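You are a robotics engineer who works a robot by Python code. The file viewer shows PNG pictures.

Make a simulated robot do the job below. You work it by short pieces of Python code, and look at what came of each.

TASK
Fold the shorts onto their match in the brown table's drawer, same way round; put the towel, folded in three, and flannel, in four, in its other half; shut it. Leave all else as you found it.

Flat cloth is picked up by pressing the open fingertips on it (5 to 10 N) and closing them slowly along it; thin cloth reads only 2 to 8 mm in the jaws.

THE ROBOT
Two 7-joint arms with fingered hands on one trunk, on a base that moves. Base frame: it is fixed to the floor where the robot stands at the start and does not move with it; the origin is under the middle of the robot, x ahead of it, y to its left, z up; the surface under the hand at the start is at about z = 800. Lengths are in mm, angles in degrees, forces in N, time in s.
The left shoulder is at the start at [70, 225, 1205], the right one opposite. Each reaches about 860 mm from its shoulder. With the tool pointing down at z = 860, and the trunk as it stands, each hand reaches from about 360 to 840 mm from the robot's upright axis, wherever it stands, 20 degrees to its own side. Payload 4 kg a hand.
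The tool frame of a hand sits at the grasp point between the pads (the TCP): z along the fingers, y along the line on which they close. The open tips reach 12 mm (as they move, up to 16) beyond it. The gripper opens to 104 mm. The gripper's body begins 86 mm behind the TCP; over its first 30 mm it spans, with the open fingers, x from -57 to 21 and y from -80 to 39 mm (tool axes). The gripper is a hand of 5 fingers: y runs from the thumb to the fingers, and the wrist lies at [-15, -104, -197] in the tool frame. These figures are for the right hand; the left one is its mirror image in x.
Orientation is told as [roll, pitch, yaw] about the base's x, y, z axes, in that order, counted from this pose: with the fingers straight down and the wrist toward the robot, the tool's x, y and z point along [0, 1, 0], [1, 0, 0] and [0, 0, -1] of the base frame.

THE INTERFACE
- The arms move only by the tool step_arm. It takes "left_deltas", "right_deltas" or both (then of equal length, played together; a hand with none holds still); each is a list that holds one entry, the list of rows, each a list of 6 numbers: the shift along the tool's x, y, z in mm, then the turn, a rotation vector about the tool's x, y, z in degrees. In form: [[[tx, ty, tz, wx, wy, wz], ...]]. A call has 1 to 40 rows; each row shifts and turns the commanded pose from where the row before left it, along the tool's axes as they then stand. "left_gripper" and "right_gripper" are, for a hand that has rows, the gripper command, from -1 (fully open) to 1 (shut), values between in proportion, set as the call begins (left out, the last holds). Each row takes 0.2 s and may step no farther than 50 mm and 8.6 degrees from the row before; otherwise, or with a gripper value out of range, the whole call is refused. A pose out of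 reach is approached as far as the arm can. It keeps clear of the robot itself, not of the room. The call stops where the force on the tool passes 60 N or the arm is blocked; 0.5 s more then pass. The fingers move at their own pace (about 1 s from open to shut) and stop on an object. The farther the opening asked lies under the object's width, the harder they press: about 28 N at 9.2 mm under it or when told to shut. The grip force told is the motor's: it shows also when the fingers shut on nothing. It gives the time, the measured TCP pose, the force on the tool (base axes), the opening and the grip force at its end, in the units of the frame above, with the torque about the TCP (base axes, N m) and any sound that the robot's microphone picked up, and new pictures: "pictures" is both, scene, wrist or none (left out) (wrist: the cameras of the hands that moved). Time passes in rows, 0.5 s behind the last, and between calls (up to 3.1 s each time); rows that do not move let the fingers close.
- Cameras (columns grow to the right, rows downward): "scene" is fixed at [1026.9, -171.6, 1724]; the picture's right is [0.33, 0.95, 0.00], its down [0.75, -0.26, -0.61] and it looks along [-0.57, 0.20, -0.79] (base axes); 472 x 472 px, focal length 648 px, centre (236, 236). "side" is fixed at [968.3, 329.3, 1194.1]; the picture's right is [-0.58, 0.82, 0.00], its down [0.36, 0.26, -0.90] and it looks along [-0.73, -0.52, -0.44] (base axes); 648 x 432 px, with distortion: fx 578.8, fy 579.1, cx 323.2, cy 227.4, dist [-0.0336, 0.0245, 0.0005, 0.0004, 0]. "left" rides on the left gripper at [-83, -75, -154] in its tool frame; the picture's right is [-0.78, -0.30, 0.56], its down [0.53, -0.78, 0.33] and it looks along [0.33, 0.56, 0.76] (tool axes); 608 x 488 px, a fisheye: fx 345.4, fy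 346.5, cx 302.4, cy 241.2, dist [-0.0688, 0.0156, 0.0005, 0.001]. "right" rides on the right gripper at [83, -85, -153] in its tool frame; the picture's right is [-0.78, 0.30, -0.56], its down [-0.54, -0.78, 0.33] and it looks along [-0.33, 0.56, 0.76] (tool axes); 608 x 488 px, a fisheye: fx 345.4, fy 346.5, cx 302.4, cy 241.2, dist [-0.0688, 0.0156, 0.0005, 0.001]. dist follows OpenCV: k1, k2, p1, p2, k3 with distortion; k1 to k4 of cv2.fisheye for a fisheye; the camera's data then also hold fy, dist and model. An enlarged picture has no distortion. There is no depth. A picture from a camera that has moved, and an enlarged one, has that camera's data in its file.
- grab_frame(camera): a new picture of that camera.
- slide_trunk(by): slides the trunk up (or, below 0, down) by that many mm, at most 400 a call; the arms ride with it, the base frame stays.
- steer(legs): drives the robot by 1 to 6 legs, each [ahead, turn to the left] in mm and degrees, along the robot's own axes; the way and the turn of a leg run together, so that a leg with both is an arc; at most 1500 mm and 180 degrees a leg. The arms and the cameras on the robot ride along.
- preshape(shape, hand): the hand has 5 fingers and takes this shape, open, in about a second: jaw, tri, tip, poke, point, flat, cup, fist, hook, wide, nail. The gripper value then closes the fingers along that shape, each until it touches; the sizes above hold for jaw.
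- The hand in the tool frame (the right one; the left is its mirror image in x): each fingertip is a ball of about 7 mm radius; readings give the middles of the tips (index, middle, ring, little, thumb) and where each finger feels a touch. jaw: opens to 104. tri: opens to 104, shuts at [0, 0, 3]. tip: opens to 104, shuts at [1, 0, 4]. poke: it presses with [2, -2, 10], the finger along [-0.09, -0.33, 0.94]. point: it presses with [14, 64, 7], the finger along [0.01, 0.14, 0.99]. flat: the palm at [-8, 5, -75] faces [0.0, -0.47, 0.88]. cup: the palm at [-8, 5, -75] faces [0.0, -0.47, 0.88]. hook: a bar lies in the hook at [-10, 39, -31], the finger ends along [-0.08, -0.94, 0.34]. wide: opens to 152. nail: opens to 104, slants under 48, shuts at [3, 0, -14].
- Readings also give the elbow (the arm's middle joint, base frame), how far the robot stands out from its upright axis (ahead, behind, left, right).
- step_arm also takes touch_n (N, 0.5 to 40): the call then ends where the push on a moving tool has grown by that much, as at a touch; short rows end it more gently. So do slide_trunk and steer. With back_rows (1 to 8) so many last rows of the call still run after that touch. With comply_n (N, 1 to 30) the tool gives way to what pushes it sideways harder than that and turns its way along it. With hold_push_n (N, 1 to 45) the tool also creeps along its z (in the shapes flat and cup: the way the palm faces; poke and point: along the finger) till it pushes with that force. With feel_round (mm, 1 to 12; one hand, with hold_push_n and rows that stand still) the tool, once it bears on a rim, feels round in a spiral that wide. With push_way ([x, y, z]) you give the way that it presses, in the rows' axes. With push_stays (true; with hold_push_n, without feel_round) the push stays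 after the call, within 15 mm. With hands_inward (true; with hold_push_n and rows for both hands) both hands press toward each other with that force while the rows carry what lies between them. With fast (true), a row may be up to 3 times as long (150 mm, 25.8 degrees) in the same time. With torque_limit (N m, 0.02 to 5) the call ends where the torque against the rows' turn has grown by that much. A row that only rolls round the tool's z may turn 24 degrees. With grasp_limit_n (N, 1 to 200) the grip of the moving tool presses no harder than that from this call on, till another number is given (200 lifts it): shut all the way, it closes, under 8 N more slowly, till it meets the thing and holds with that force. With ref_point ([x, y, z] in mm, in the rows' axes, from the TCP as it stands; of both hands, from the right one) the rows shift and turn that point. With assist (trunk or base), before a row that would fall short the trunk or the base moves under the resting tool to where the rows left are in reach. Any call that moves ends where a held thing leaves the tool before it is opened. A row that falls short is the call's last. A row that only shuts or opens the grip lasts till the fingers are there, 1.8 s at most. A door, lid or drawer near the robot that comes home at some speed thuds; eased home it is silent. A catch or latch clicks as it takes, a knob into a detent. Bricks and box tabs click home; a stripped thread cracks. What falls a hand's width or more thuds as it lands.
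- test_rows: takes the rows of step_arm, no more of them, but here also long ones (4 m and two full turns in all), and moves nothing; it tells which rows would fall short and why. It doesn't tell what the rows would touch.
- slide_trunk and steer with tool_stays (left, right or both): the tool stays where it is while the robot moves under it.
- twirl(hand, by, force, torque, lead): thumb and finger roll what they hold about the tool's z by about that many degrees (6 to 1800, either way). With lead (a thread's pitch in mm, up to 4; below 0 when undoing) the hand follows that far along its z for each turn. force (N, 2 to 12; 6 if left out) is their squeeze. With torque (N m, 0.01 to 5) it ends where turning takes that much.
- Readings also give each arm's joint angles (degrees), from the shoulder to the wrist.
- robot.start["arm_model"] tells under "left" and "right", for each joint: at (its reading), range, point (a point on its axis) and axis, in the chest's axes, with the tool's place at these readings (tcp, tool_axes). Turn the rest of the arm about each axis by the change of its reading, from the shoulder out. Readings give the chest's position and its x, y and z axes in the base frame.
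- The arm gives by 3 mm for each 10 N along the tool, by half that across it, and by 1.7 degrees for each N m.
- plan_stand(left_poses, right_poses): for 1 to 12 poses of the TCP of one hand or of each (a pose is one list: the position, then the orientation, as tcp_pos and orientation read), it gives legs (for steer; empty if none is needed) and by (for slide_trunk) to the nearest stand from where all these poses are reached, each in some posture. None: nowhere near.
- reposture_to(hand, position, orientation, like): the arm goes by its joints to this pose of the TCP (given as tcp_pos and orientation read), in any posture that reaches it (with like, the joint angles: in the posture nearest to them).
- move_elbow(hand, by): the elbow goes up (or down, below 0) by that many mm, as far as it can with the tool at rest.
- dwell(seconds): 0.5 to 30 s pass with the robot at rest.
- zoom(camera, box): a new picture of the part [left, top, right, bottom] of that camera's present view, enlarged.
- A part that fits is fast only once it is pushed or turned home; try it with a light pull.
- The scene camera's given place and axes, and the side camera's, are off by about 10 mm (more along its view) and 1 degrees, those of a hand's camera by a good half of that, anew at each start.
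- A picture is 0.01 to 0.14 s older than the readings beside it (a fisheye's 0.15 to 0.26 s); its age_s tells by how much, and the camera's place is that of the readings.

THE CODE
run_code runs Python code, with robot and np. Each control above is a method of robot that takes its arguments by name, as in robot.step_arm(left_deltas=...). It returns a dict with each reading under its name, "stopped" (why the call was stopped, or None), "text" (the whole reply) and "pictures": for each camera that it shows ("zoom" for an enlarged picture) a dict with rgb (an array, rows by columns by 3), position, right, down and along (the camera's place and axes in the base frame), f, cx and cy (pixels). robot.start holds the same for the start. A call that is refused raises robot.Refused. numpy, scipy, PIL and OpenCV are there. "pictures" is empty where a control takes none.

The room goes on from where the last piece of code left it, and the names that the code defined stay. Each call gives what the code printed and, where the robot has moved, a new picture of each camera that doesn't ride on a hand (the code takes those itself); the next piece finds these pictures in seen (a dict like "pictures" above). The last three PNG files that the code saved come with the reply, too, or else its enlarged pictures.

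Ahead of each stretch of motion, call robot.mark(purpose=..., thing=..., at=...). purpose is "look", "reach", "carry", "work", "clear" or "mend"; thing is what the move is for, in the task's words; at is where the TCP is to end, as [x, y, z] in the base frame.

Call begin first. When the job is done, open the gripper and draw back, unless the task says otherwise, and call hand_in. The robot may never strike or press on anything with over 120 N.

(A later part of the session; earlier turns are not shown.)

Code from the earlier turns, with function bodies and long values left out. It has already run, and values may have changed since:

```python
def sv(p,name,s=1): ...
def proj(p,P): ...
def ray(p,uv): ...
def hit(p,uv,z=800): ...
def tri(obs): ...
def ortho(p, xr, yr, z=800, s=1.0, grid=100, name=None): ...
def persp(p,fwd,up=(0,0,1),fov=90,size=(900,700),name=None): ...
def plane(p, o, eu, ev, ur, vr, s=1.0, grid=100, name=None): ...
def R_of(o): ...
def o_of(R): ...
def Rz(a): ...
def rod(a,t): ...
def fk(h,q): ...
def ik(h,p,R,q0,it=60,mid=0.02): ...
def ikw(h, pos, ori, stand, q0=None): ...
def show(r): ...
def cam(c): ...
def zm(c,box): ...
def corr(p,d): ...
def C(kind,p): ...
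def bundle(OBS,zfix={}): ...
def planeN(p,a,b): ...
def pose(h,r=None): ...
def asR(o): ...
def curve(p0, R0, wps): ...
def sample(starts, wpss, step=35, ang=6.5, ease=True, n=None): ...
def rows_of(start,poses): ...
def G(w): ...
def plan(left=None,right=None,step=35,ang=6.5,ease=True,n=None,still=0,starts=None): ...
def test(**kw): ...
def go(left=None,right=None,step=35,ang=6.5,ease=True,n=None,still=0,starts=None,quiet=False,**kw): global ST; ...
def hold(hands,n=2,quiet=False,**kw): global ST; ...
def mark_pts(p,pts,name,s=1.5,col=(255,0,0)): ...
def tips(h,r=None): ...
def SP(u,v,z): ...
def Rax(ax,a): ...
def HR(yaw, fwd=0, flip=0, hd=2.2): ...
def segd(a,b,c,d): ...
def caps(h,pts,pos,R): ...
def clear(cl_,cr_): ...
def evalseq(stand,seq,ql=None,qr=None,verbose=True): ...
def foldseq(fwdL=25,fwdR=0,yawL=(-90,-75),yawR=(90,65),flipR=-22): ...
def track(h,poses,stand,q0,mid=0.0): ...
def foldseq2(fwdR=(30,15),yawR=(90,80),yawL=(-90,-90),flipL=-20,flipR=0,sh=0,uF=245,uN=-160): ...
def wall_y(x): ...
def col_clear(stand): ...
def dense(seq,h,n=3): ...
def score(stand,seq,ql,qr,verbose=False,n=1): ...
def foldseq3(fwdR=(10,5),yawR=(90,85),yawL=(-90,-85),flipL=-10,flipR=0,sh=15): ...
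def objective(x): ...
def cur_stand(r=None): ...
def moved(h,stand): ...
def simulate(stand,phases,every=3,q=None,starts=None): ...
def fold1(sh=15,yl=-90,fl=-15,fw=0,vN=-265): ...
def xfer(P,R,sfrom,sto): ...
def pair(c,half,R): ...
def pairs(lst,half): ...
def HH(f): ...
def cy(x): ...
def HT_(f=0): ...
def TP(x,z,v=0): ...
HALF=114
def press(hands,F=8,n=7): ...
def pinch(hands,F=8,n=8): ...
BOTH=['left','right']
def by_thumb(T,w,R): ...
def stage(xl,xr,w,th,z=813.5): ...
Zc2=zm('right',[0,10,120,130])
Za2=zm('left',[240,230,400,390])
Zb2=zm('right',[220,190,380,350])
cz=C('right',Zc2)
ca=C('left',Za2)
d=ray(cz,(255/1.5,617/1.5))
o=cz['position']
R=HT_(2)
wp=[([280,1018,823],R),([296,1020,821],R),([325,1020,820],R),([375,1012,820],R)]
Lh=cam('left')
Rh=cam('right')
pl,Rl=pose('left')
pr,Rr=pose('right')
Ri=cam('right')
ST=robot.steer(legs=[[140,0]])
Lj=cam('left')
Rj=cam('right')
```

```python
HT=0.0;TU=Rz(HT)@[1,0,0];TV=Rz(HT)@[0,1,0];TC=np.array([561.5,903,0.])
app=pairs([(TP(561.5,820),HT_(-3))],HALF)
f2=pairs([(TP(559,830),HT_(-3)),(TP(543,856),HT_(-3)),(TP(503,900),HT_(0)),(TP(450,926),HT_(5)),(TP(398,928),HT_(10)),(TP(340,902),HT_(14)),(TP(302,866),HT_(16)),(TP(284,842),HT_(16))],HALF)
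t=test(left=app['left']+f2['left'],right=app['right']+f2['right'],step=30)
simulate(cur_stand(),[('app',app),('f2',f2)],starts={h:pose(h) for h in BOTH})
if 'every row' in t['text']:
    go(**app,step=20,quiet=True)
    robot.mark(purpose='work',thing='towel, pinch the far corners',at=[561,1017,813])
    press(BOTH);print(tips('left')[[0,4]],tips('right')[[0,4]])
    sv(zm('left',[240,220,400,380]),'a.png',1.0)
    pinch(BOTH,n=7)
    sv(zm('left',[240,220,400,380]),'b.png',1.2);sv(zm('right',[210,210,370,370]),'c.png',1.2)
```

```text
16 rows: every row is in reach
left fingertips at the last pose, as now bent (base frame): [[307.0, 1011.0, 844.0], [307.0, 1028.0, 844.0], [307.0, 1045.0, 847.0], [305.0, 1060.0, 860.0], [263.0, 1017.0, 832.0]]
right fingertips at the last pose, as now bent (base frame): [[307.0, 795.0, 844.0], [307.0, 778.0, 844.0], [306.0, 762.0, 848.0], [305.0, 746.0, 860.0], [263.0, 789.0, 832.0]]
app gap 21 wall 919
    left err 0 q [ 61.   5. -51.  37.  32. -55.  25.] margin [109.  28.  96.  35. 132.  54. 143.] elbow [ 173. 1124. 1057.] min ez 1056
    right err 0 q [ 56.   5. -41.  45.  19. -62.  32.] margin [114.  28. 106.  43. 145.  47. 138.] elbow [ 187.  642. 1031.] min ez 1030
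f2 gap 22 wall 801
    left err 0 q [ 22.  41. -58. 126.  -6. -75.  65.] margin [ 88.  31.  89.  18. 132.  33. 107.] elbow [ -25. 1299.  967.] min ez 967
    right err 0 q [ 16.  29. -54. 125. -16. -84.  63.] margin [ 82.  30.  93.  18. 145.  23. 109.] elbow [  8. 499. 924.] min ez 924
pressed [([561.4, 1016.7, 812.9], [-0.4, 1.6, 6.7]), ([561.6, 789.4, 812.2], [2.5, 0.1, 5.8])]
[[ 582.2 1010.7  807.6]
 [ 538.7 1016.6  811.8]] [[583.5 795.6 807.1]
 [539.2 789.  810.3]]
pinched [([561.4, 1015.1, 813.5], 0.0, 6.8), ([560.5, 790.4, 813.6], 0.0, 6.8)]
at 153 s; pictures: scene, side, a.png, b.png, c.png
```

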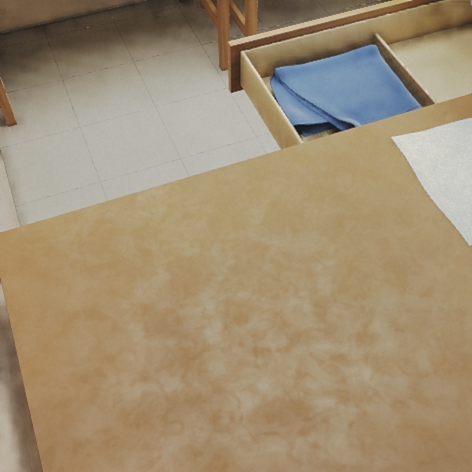

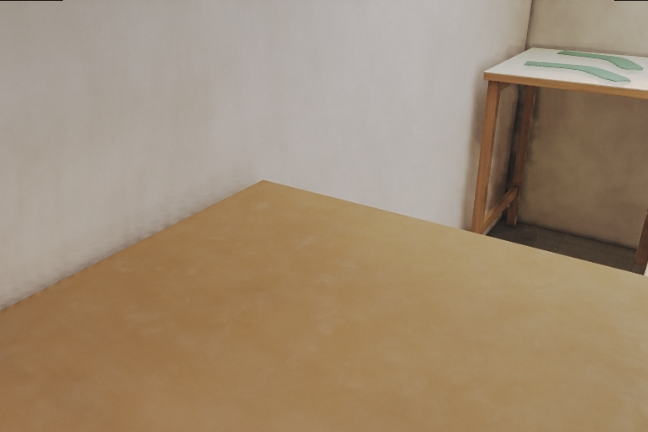

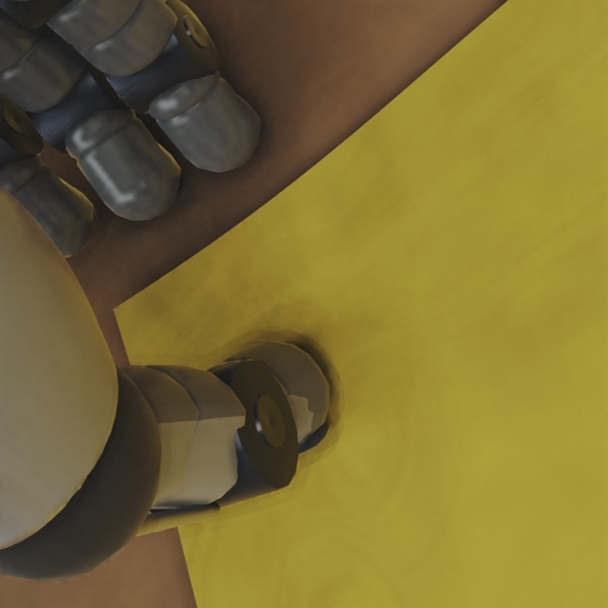

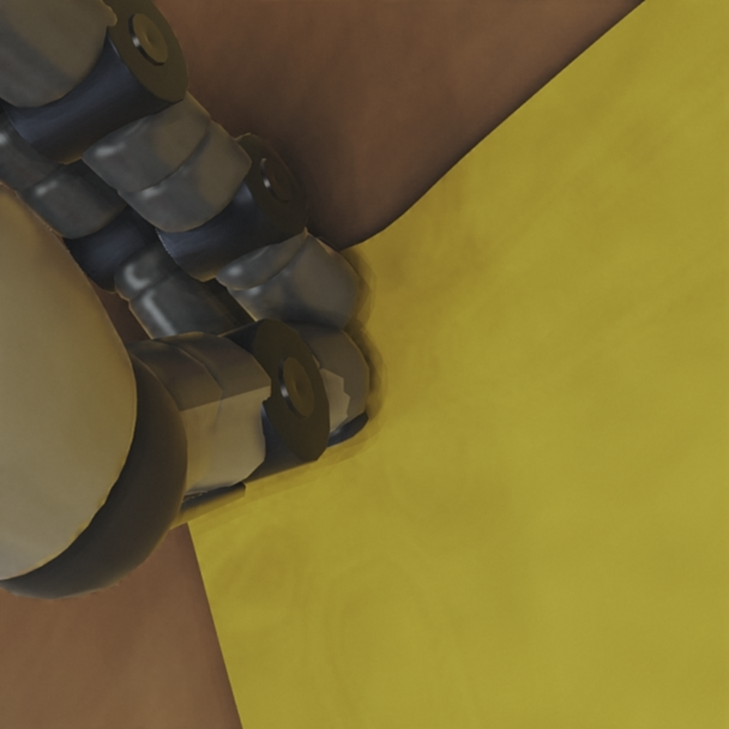

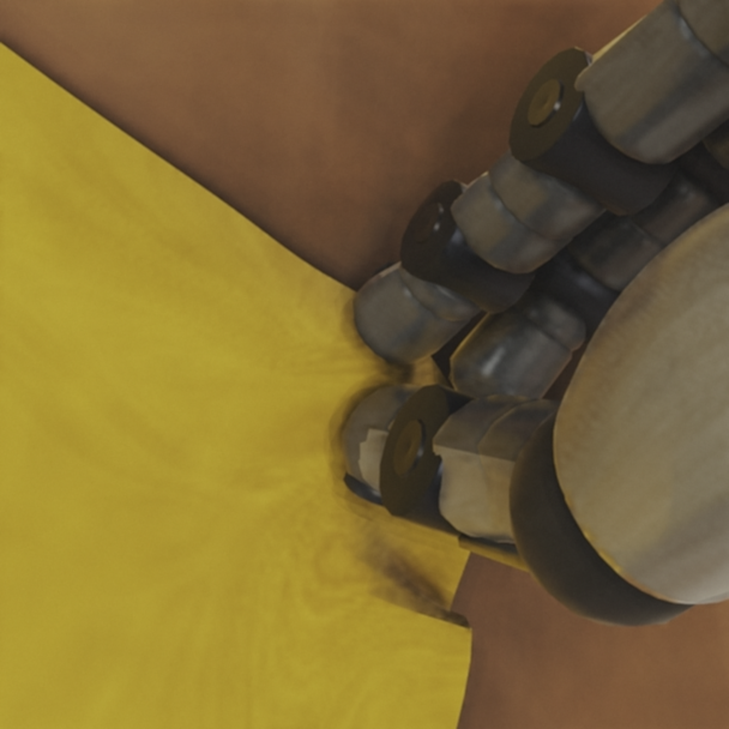

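```python
robot.mark(purpose='work',thing='towel, fold the far third',at=[284,1017,842])
hold(BOTH,1,left_gripper=1,right_gripper=1,grasp_limit_n=200,quiet=True)
go(**pairs([(TP(560,826),HT_(-3)),(TP(553,842),HT_(-3))],113),step=10)
sv(zm('left',[220,200,420,400]),'b.png',1.2);sv(zm('right',[190,190,390,390]),'c.png',1.2);sv(cam('right'),'a.png',1.2)
```

```text
stopped: None t 154.8 base [-175.6, 859.8, 3.4] chest [-177.1, 861.5, 1204.1]
left [552.4, 1018.4, 836.8] [0.0, 3.1, 0.0] F [-0.3, 0.1, -0.7] w 0.0 ff 28.1 q [59.7, 8.7, -50.0, 46.2, 30.7, -59.8, 26.8] el [167.0, 1141.0, 1049.0]
right [553.8, 789.0, 839.7] [0.0, 2.9, 0.0] F [1.5, -0.1, 0.4] w 0.0 ff 28.4 q [54.6, 6.6, -40.3, 52.3, 18.1, -66.5, 32.1] el [184.0, 632.0, 1026.0]
  > left joints allow a turn about the tool's z of: [40.0, -40.0]
  > right joints allow a turn about the tool's z of: [40.0, -50.0]
at 155 s; pictures: scene, side, b.png, c.png, a.png
```

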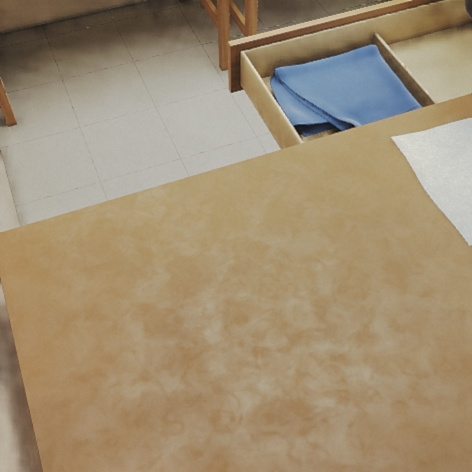

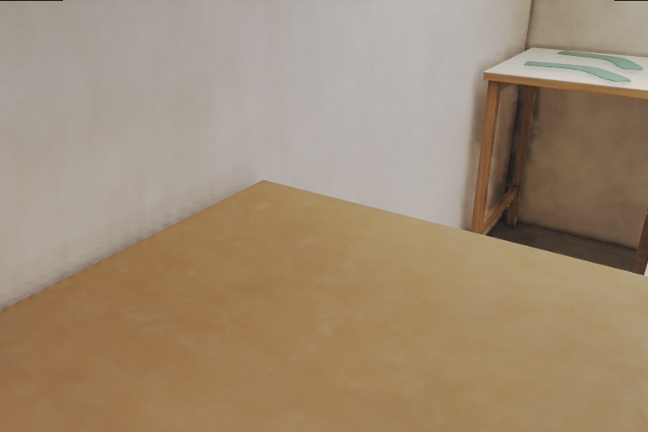

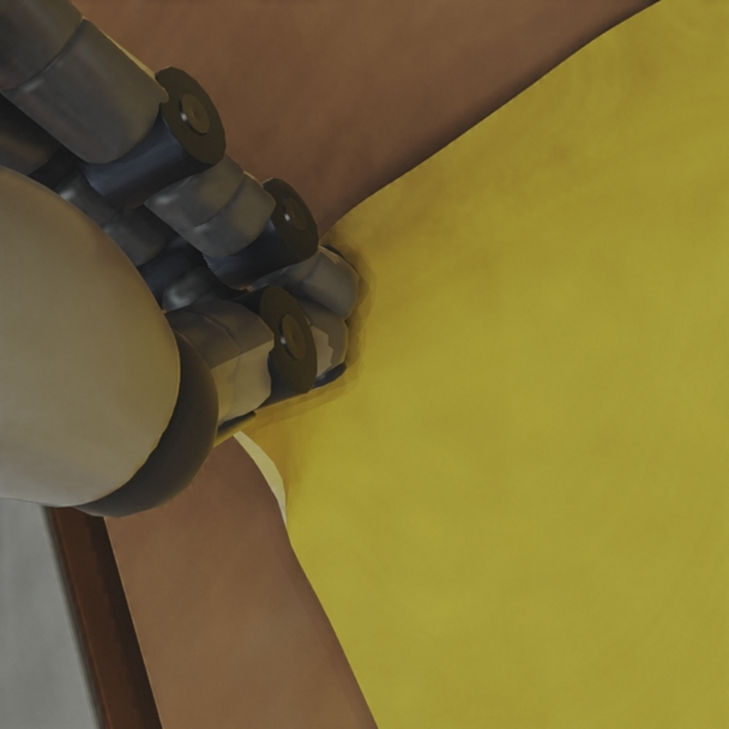

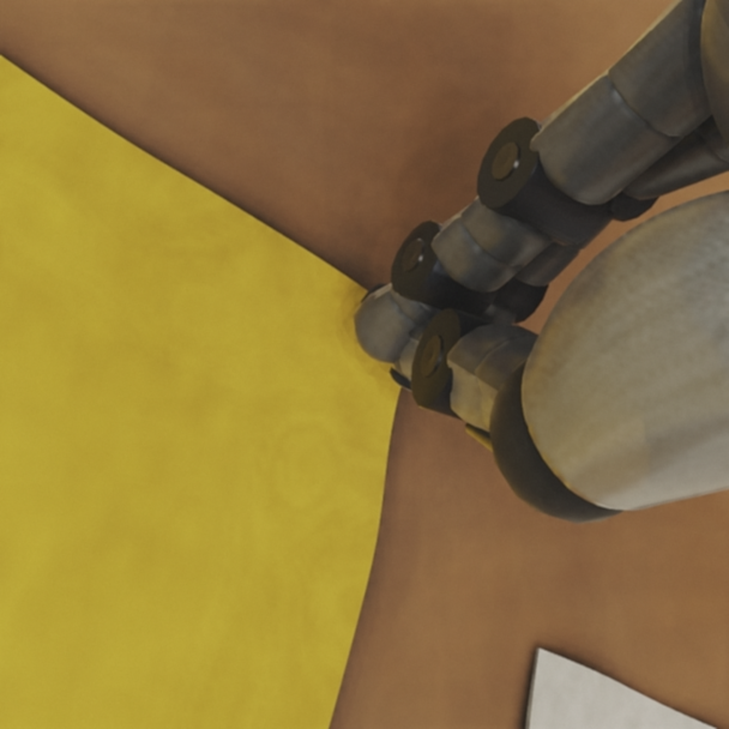

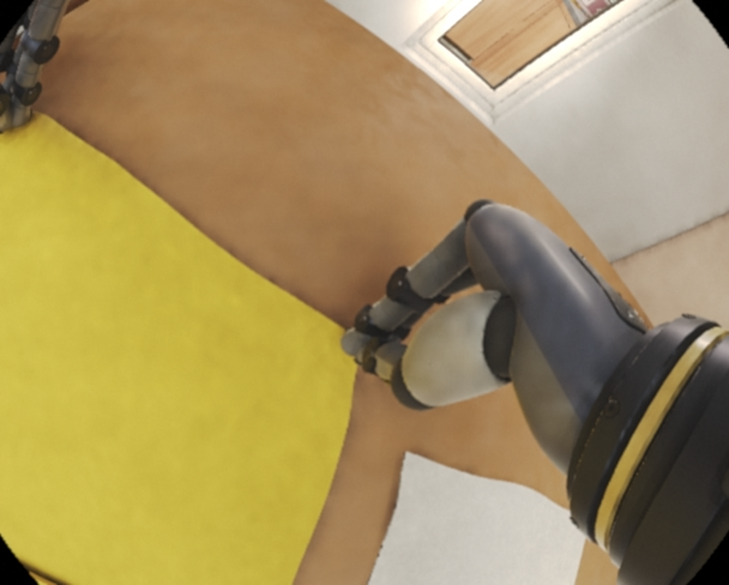

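```python
Rk=cam('right');Lk=cam('left')
ortho(C('right',Rk),(380,650),(700,1100),z=805,s=2,grid=50,name='a.png')
ortho(C('left',Lk),(380,650),(700,1100),z=805,s=2,grid=50,name='b.png')
sv(zm('right',[0,40,110,150]),'c.png',1.4)
```

```text
at 155 s; pictures: a.png, b.png, c.png
```

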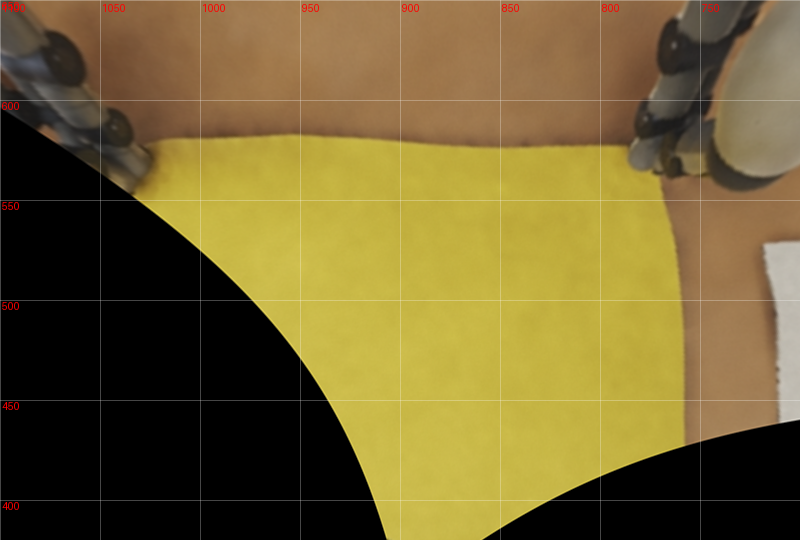

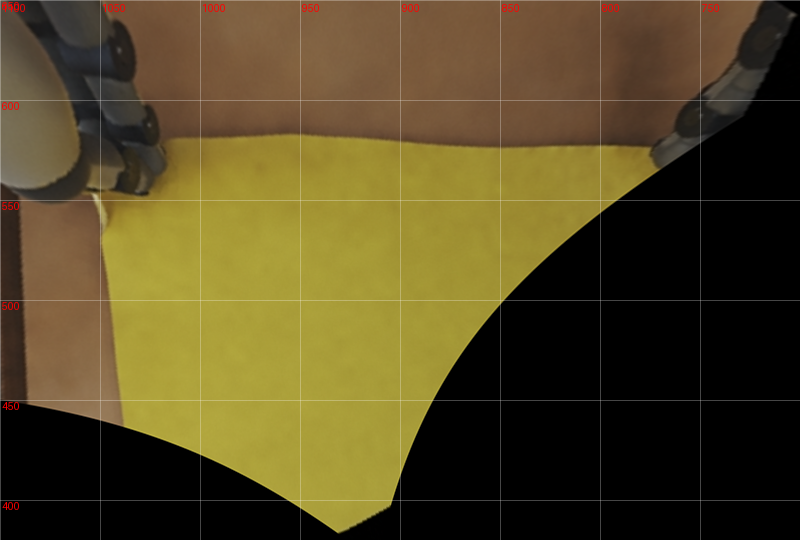

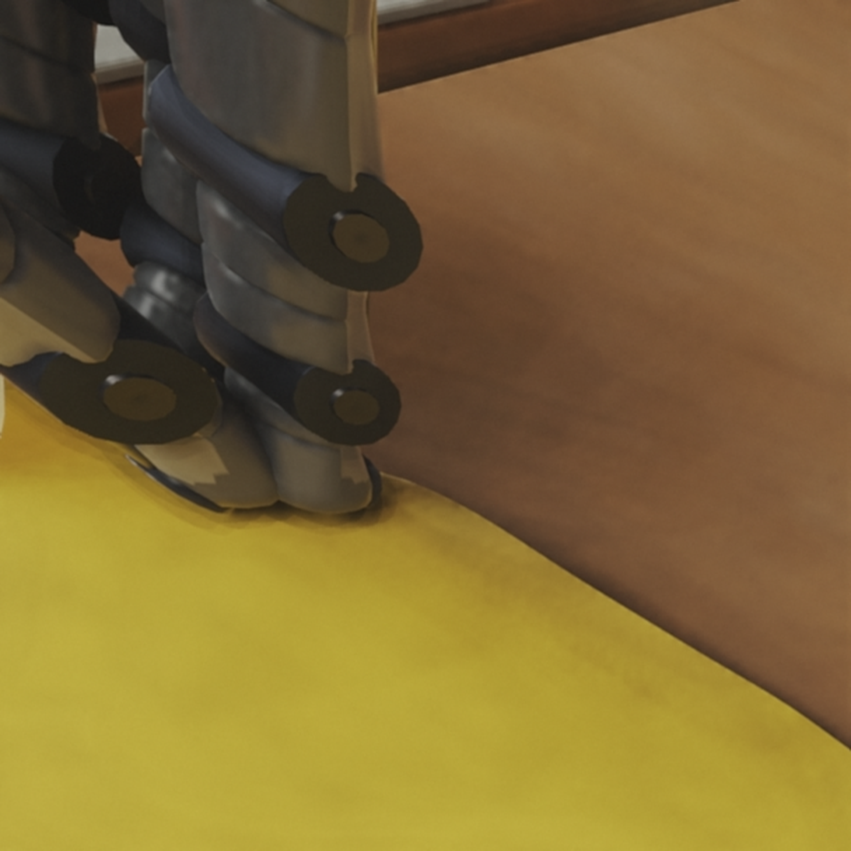

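```python
robot.mark(purpose='mend',thing='towel, pinch the far corners again',at=[548,1017,813])
go(left=[([552,1018,830],HT_(0))],right=[([549,793,830],HT_(0))],n=2,still=1,left_gripper=G(37),right_gripper=G(37),quiet=True)
Rk=cam('right');Lk=cam('left')
ortho(C('right',Rk),(480,620),(720,1080),z=805,s=2.6,grid=20,name='a.png')
ortho(C('left',Lk),(480,620),(720,1080),z=805,s=2.6,grid=20,name='b.png')
```

```text
at 156 s; pictures: scene, side, a.png, b.png
```

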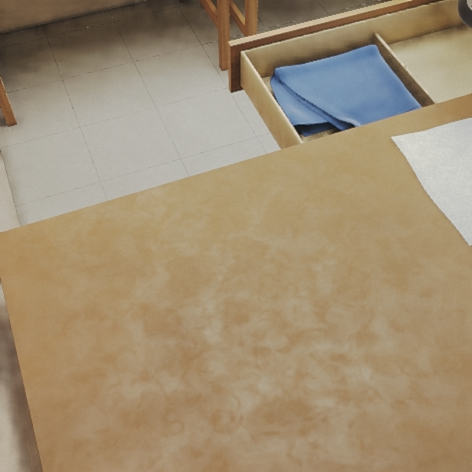

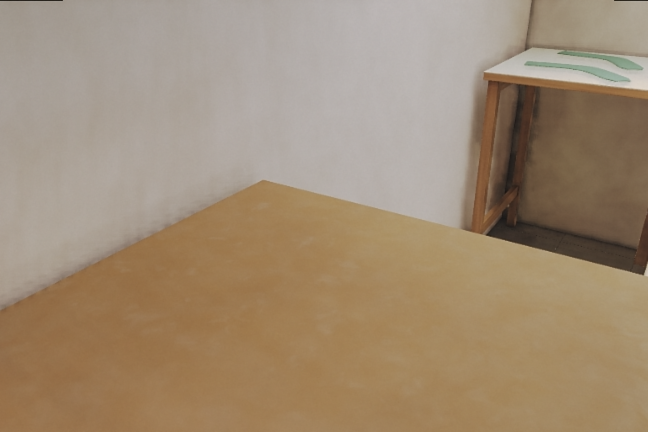

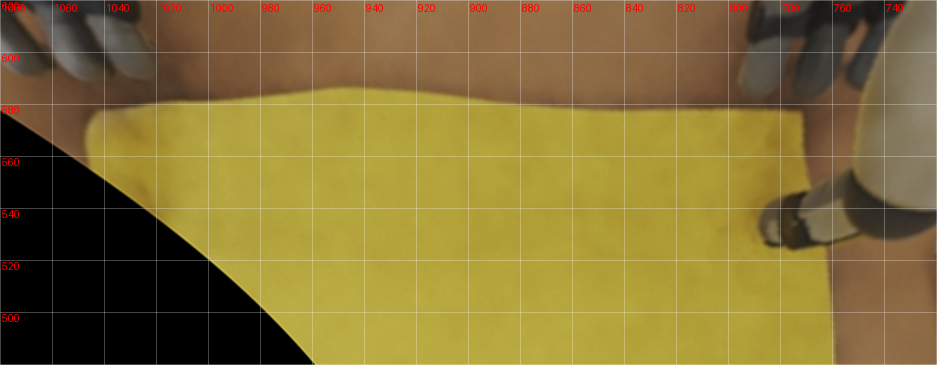

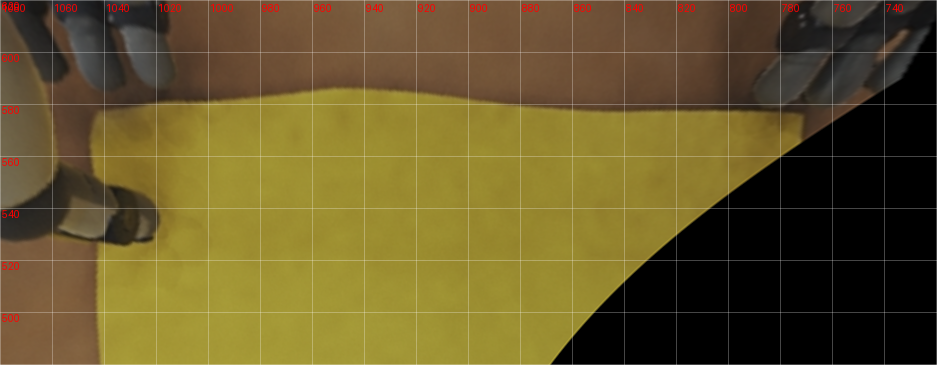

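```python
sv(zm('left',[220,210,380,370]),'a.png',1.0)
go(left=[([549.5,1016,819],HT_(0))],right=[([547.5,797,819],HT_(0))],n=2,quiet=True)
press(BOTH,n=5);print(tips('left')[[0,4]],tips('right')[[0,4]])
pinch(BOTH,n=8)
sv(zm('left',[220,200,420,400]),'b.png',1.2);sv(zm('right',[190,190,390,390]),'c.png',1.2)
```

```text
pressed [([549.7, 1016.2, 814.2], [0.2, 1.2, 7.4]), ([547.7, 797.7, 813.0], [3.4, -0.2, 5.8])]
[[ 575.1 1009.2  810.6]
 [ 523.6 1015.8  811.2]] [[573.6 803.6 809.2]
 [520.5 797.6 810.9]]
pinched [([549.5, 1015.6, 815.0], 0.0, 7.3), ([548.2, 798.4, 812.0], 16.4, 7.1)]
at 161 s; pictures: scene, side, a.png, b.png, c.png
```

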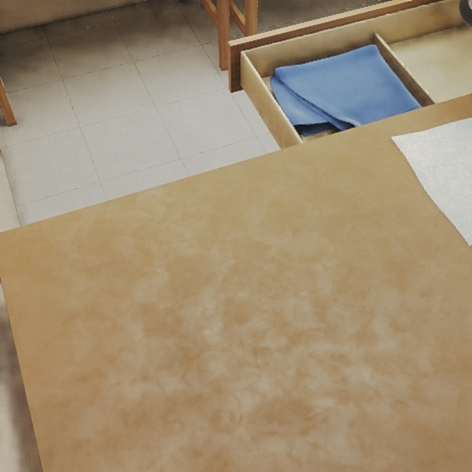

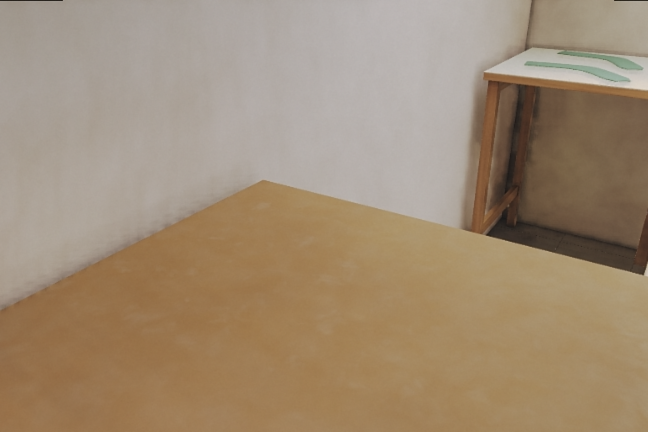

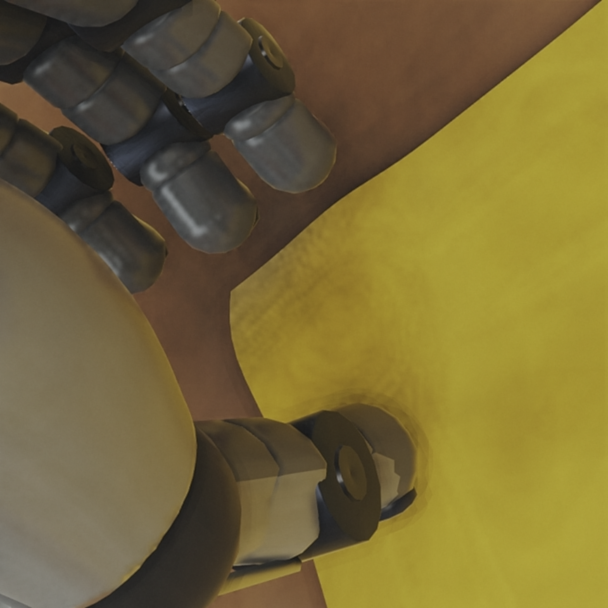

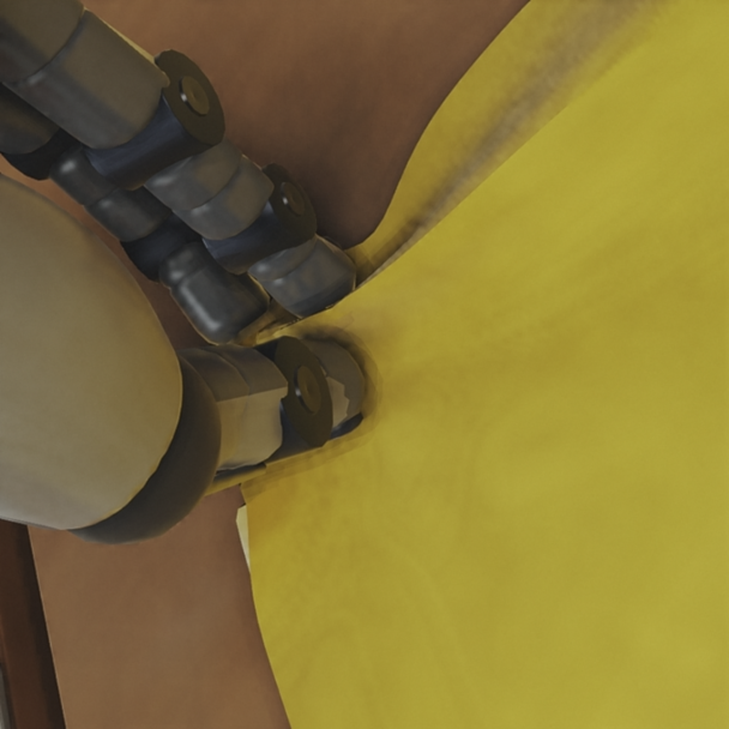

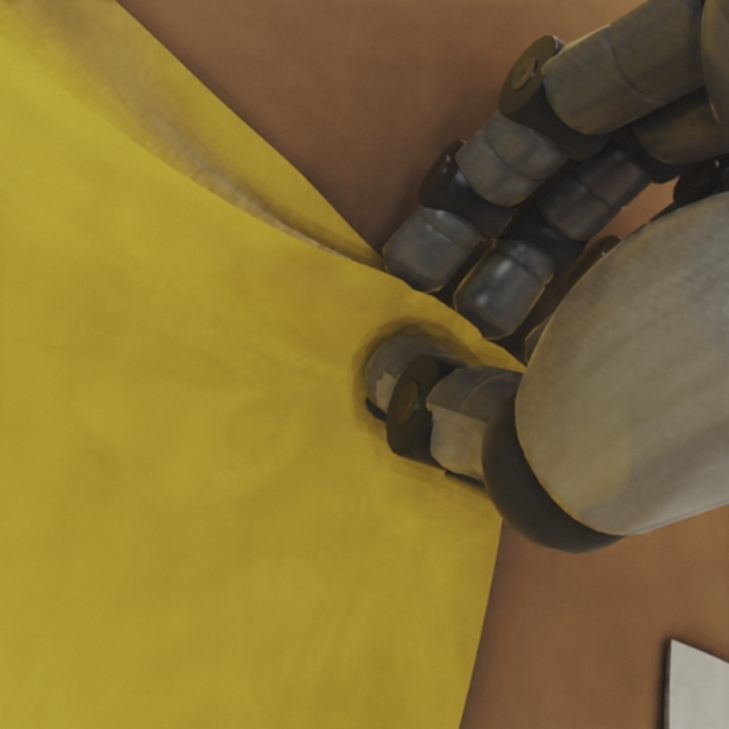

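```python
hold(BOTH,3,hold_push_n=6,left_gripper=1,right_gripper=1,grasp_limit_n=200,quiet=True)
print(ST['left_width'],ST['right_width'],tips('right')[[0,1,4]])
HALF=109.5;TC=np.array([549,906.5,0.])
robot.mark(purpose='work',thing='towel, fold the far third',at=[305,1016,842])
go(**pairs([(TP(548,828),HT_(0)),(TP(535,852),HT_(0)),(TP(505,885),HT_(2))],HALF),step=16)
sv(cam('left'),'a.png',1.2);sv(cam('right'),'b.png',1.2)
```

```text
0.0 6.2 [[558.8 801.3 809.4]
 [557.  788.3 809.7]
 [543.6 798.8 812.4]]
stopped: None t 164.5 base [-175.6, 859.8, 3.4] chest [-176.9, 861.6, 1204.1]
left [504.6, 1016.7, 880.6] [0.0, -1.6, 0.0] F [2.1, -2.7, 0.7] w 0.0 ff 27.9 q [52.7, 18.3, -48.8, 74.5, 25.5, -70.5, 36.4] el [135.0, 1194.0, 1022.0]
right [505.6, 795.4, 880.9] [-0.2, -1.3, -0.2] F [1.7, 2.7, 1.3] w 0.4 ff 27.9 q [47.3, 12.0, -39.9, 76.9, 13.5, -78.1, 38.5] el [158.0, 599.0, 995.0]
  > left joints allow a turn about the tool's z of: [80.0, -80.0]
  > right joints allow a turn about the tool's z of: [80.0, -90.0]
at 165 s; pictures: scene, side, a.png, b.png
```

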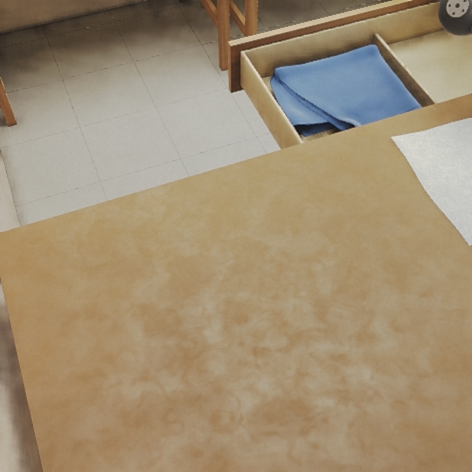

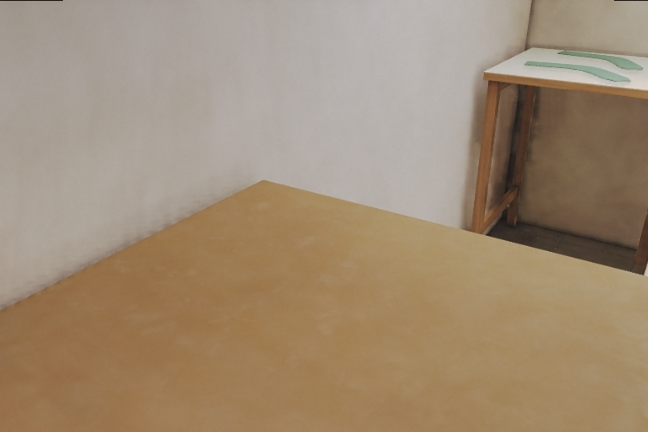

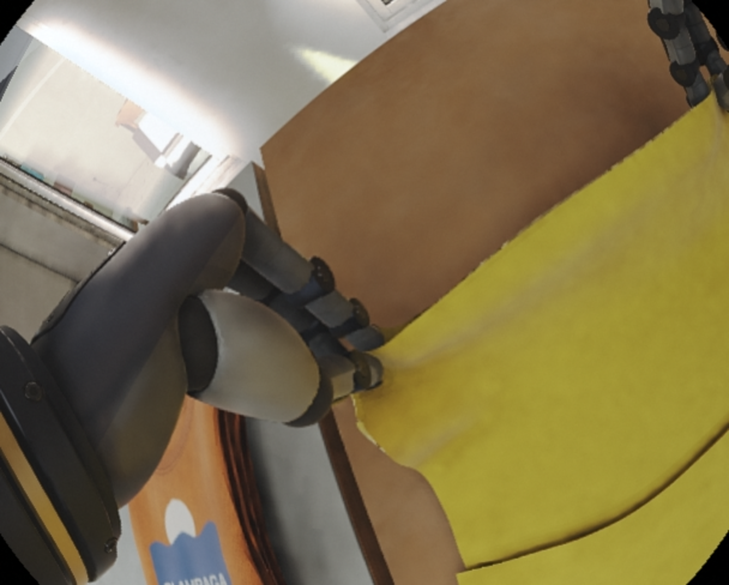

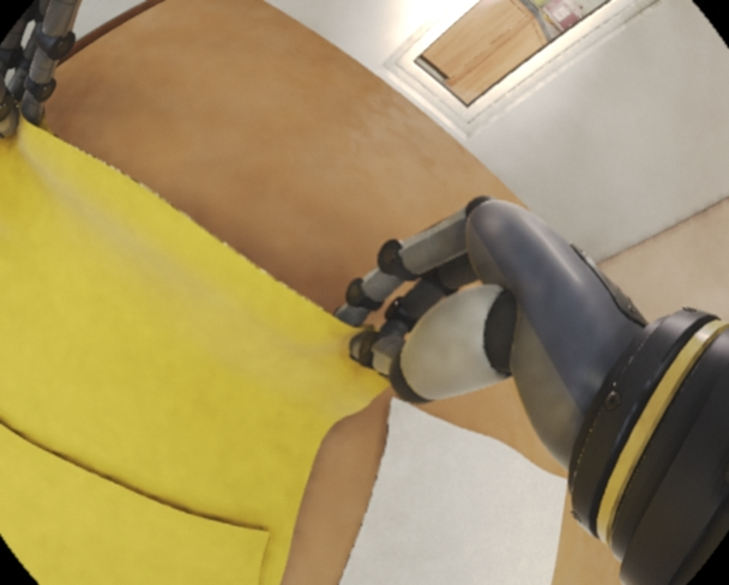

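```python
c_=C('right',cam('right'));cl_=C('left',cam('left'))
a=hit(c_,(268/1.2,531/1.2),809);print('inner flap corners',a,hit(cl_,(457/1.2,572/1.2),809),'(before: 382,774)')
sh=a[0]-382
HALF=109;TC=np.array([549,904,0.])
xe=228+sh+4+56+2;print(xe)
f2=pairs([(TP(455,912),HT_(6)),(TP(405,914),HT_(11)),(TP(355,890),HT_(16)),(TP(xe+22,862),HT_(18)),(TP(xe+6,844),HT_(18))],HALF)
go(**f2,step=20)
Lh=cam('left');Rh=cam('right')
sv(Lh,'a.png',1.3);sv(Rh,'b.png',1.3)
ortho(C('right',Rh),(180,480),(720,1100),z=814,s=2.2,grid=50,name='c.png')
```

```text
inner flap corners [406.3 775.7 809. ] [ 392.8 1039.8  809. ] (before: 382,774)
314.3012915385774
stopped: None t 167.7 base [-175.6, 859.8, 3.4] chest [-177.1, 861.6, 1204.3]
left [320.7, 1011.8, 843.9] [-0.2, -18.0, 0.1] F [1.6, -0.4, 2.2] w 0.0 ff 27.9 q [23.3, 36.9, -54.5, 120.4, -6.5, -71.5, 62.2] el [-12.0, 1282.0, 958.0]
right [320.1, 794.9, 844.2] [0.2, -18.0, -0.2] F [1.4, 1.5, 0.2] w 0.4 ff 28.3 q [17.6, 26.1, -51.1, 120.1, -16.5, -80.3, 60.0] el [17.0, 516.0, 919.0]
  > left joints allow a turn about the tool's z of: [280.0, -80.0]
  > right joints allow a turn about the tool's z of: [70.0, -290.0]
at 168 s; pictures: scene, side, a.png, b.png, c.png
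```

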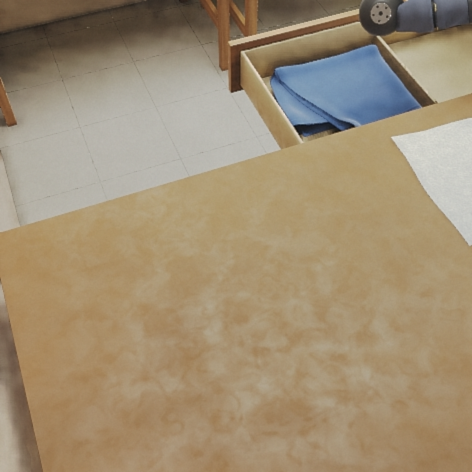

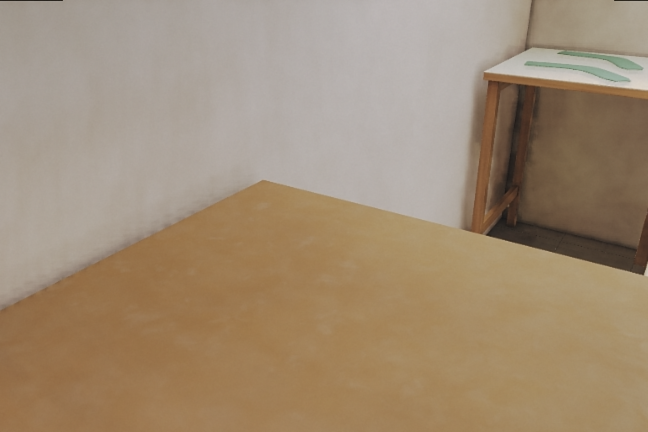

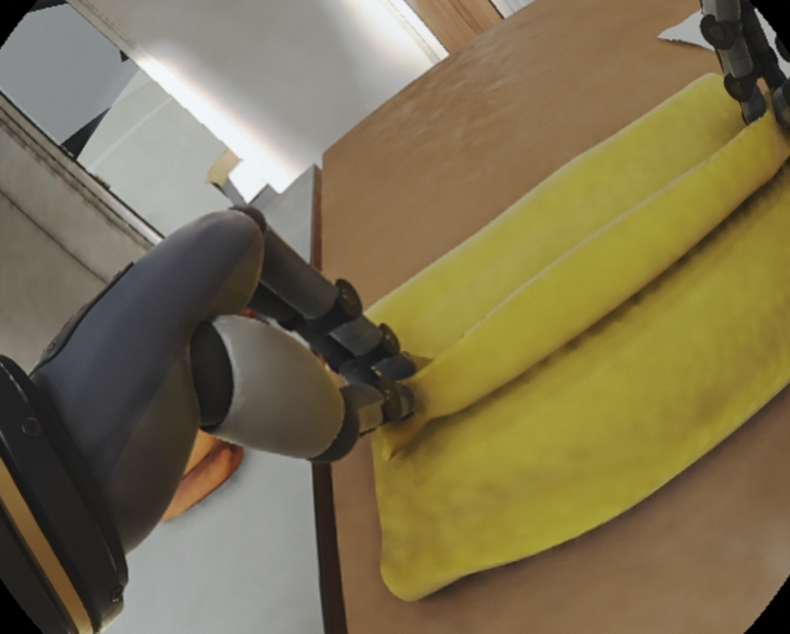

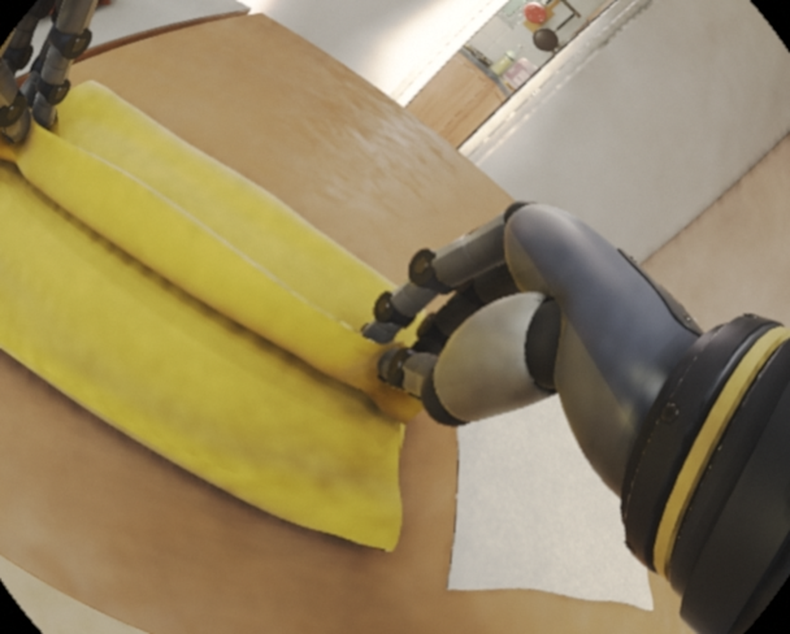

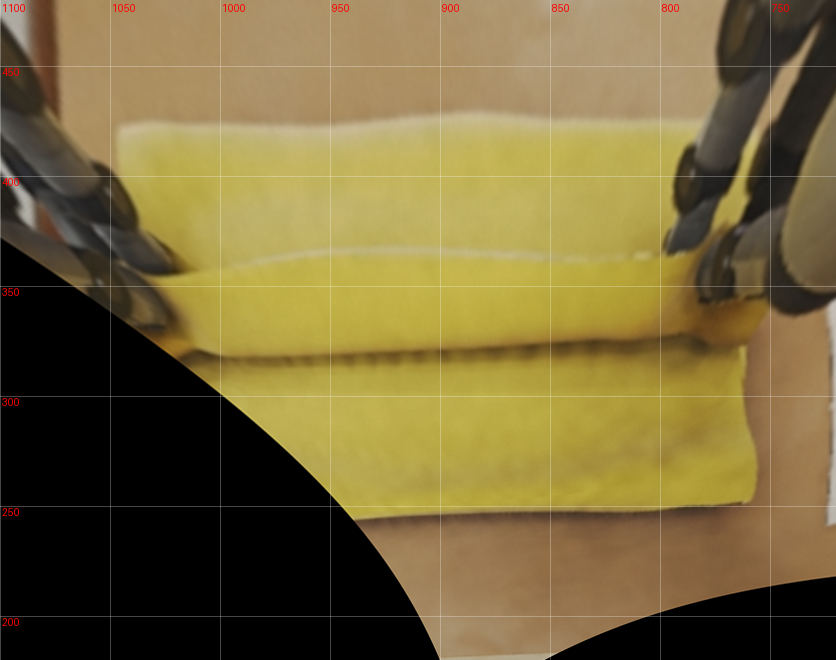

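```python
go(left=[([309,1011.5,839],HT_(14))],right=[([314,794.5,839],HT_(14))],n=2,quiet=True)
go(left=[([309,1011.5,840],HT_(4))],right=[([314,794.5,840],HT_(4))],n=2,still=1,left_gripper=G(56),right_gripper=G(56))
print(tips('left')[[0,4]],tips('right')[[0,4]])
Lh=cam('left');Rh=cam('right')
sv(Lh,'a.png',1.3);Zc2=zm('right',[0,20,130,150]);sv(Zc2,'b.png',1.3)
ortho(C('right',Rh),(180,480),(720,1100),z=822,s=2.2,grid=50,name='c.png')
```

```text
stopped: None t 169.8 base [-175.6, 859.8, 3.4] chest [-177.2, 861.5, 1204.3]
left [309.0, 1012.0, 840.3] [-0.3, -4.1, -0.2] F [-0.7, -0.5, 0.3] w 55.4 ff 0.1 q [28.6, 35.1, -52.0, 118.4, 11.6, -80.7, 55.3] el [14.0, 1275.0, 965.0]
right [313.9, 795.0, 839.4] [0.0, -4.1, 0.1] F [1.3, 1.1, 0.5] w 55.4 ff 0.0 q [22.1, 23.2, -46.4, 117.5, 0.0, -89.6, 53.1] el [41.0, 532.0, 923.0]
  > left joints allow a turn about the tool's z of: [230.0, -50.0]
  > right joints allow a turn about the tool's z of: [50.0, -240.0]
[[ 343.8 1006.4  838.8]
 [ 271.8 1012.   834.2]] [[349.5 800.1 838.1]
 [278.  795.  833.8]]
at 170 s; pictures: scene, side, a.png, b.png, c.png
```

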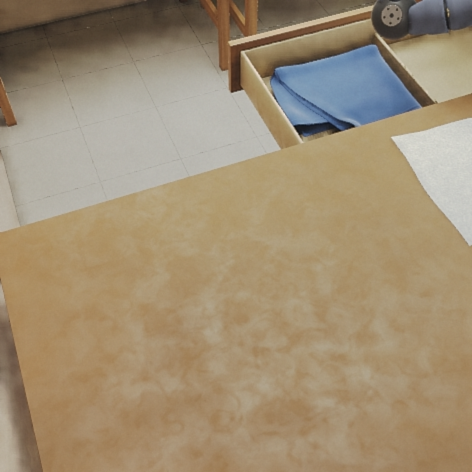

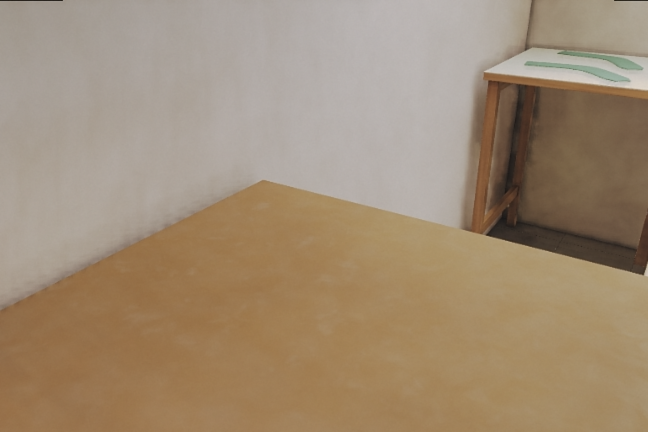

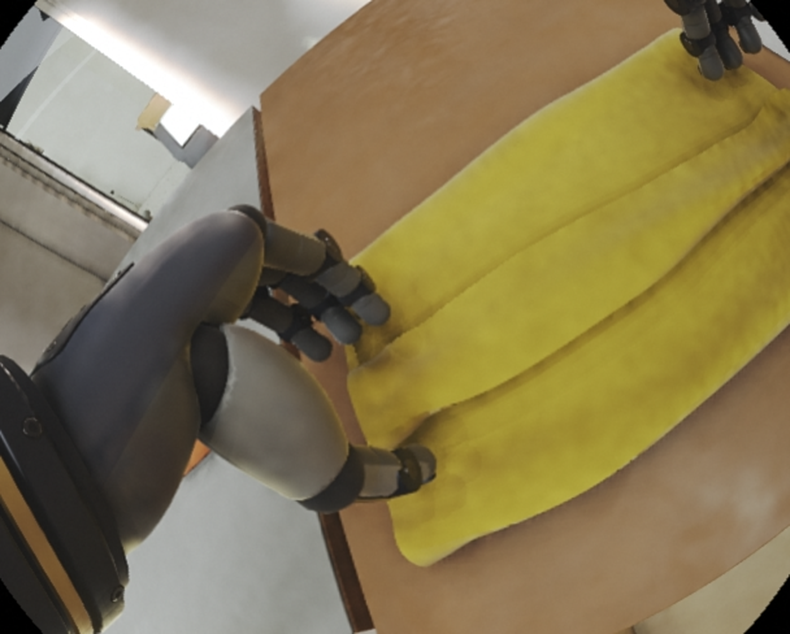

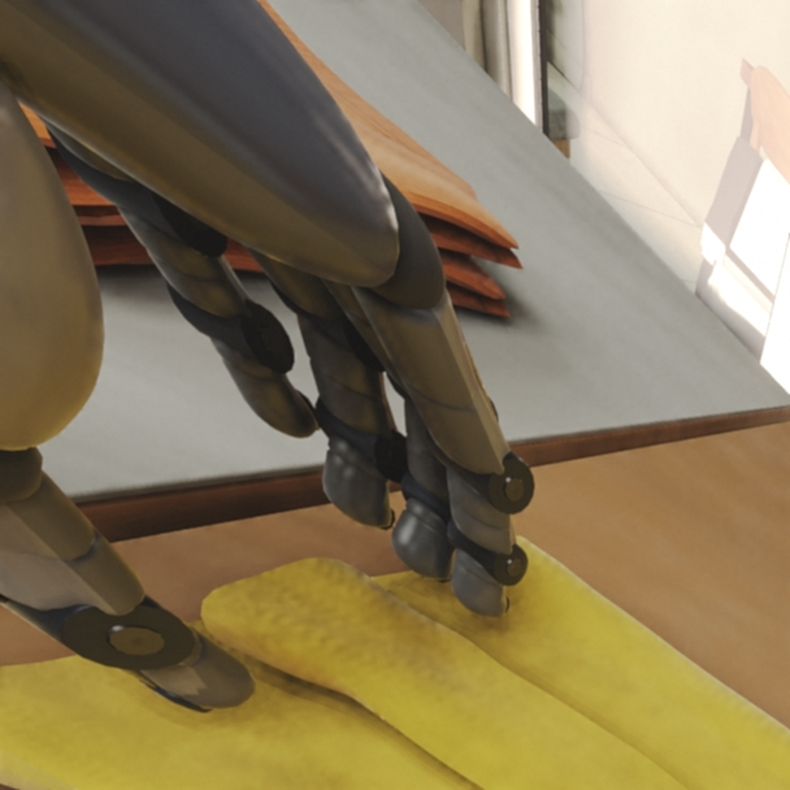

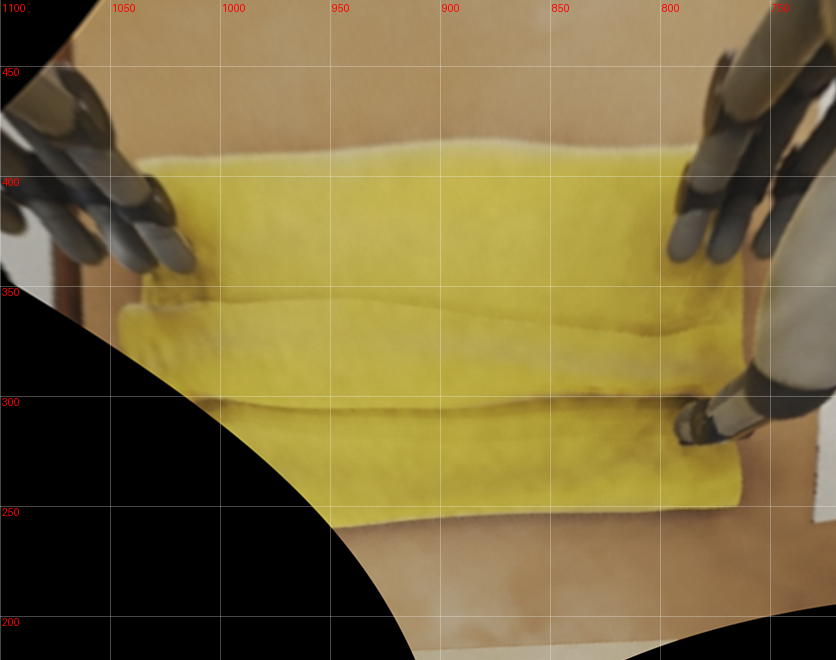

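```python
Zd=zm('left',[500,20,608,128]);sv(Zd,'a.png',1.5)
Ze=zm('right',[230,210,380,360]);sv(Ze,'b.png',1.5)
Zf=zm('left',[240,220,390,370]);sv(Zf,'c.png',1.5)
```

```text
at 170 s; pictures: a.png, b.png, c.png
```

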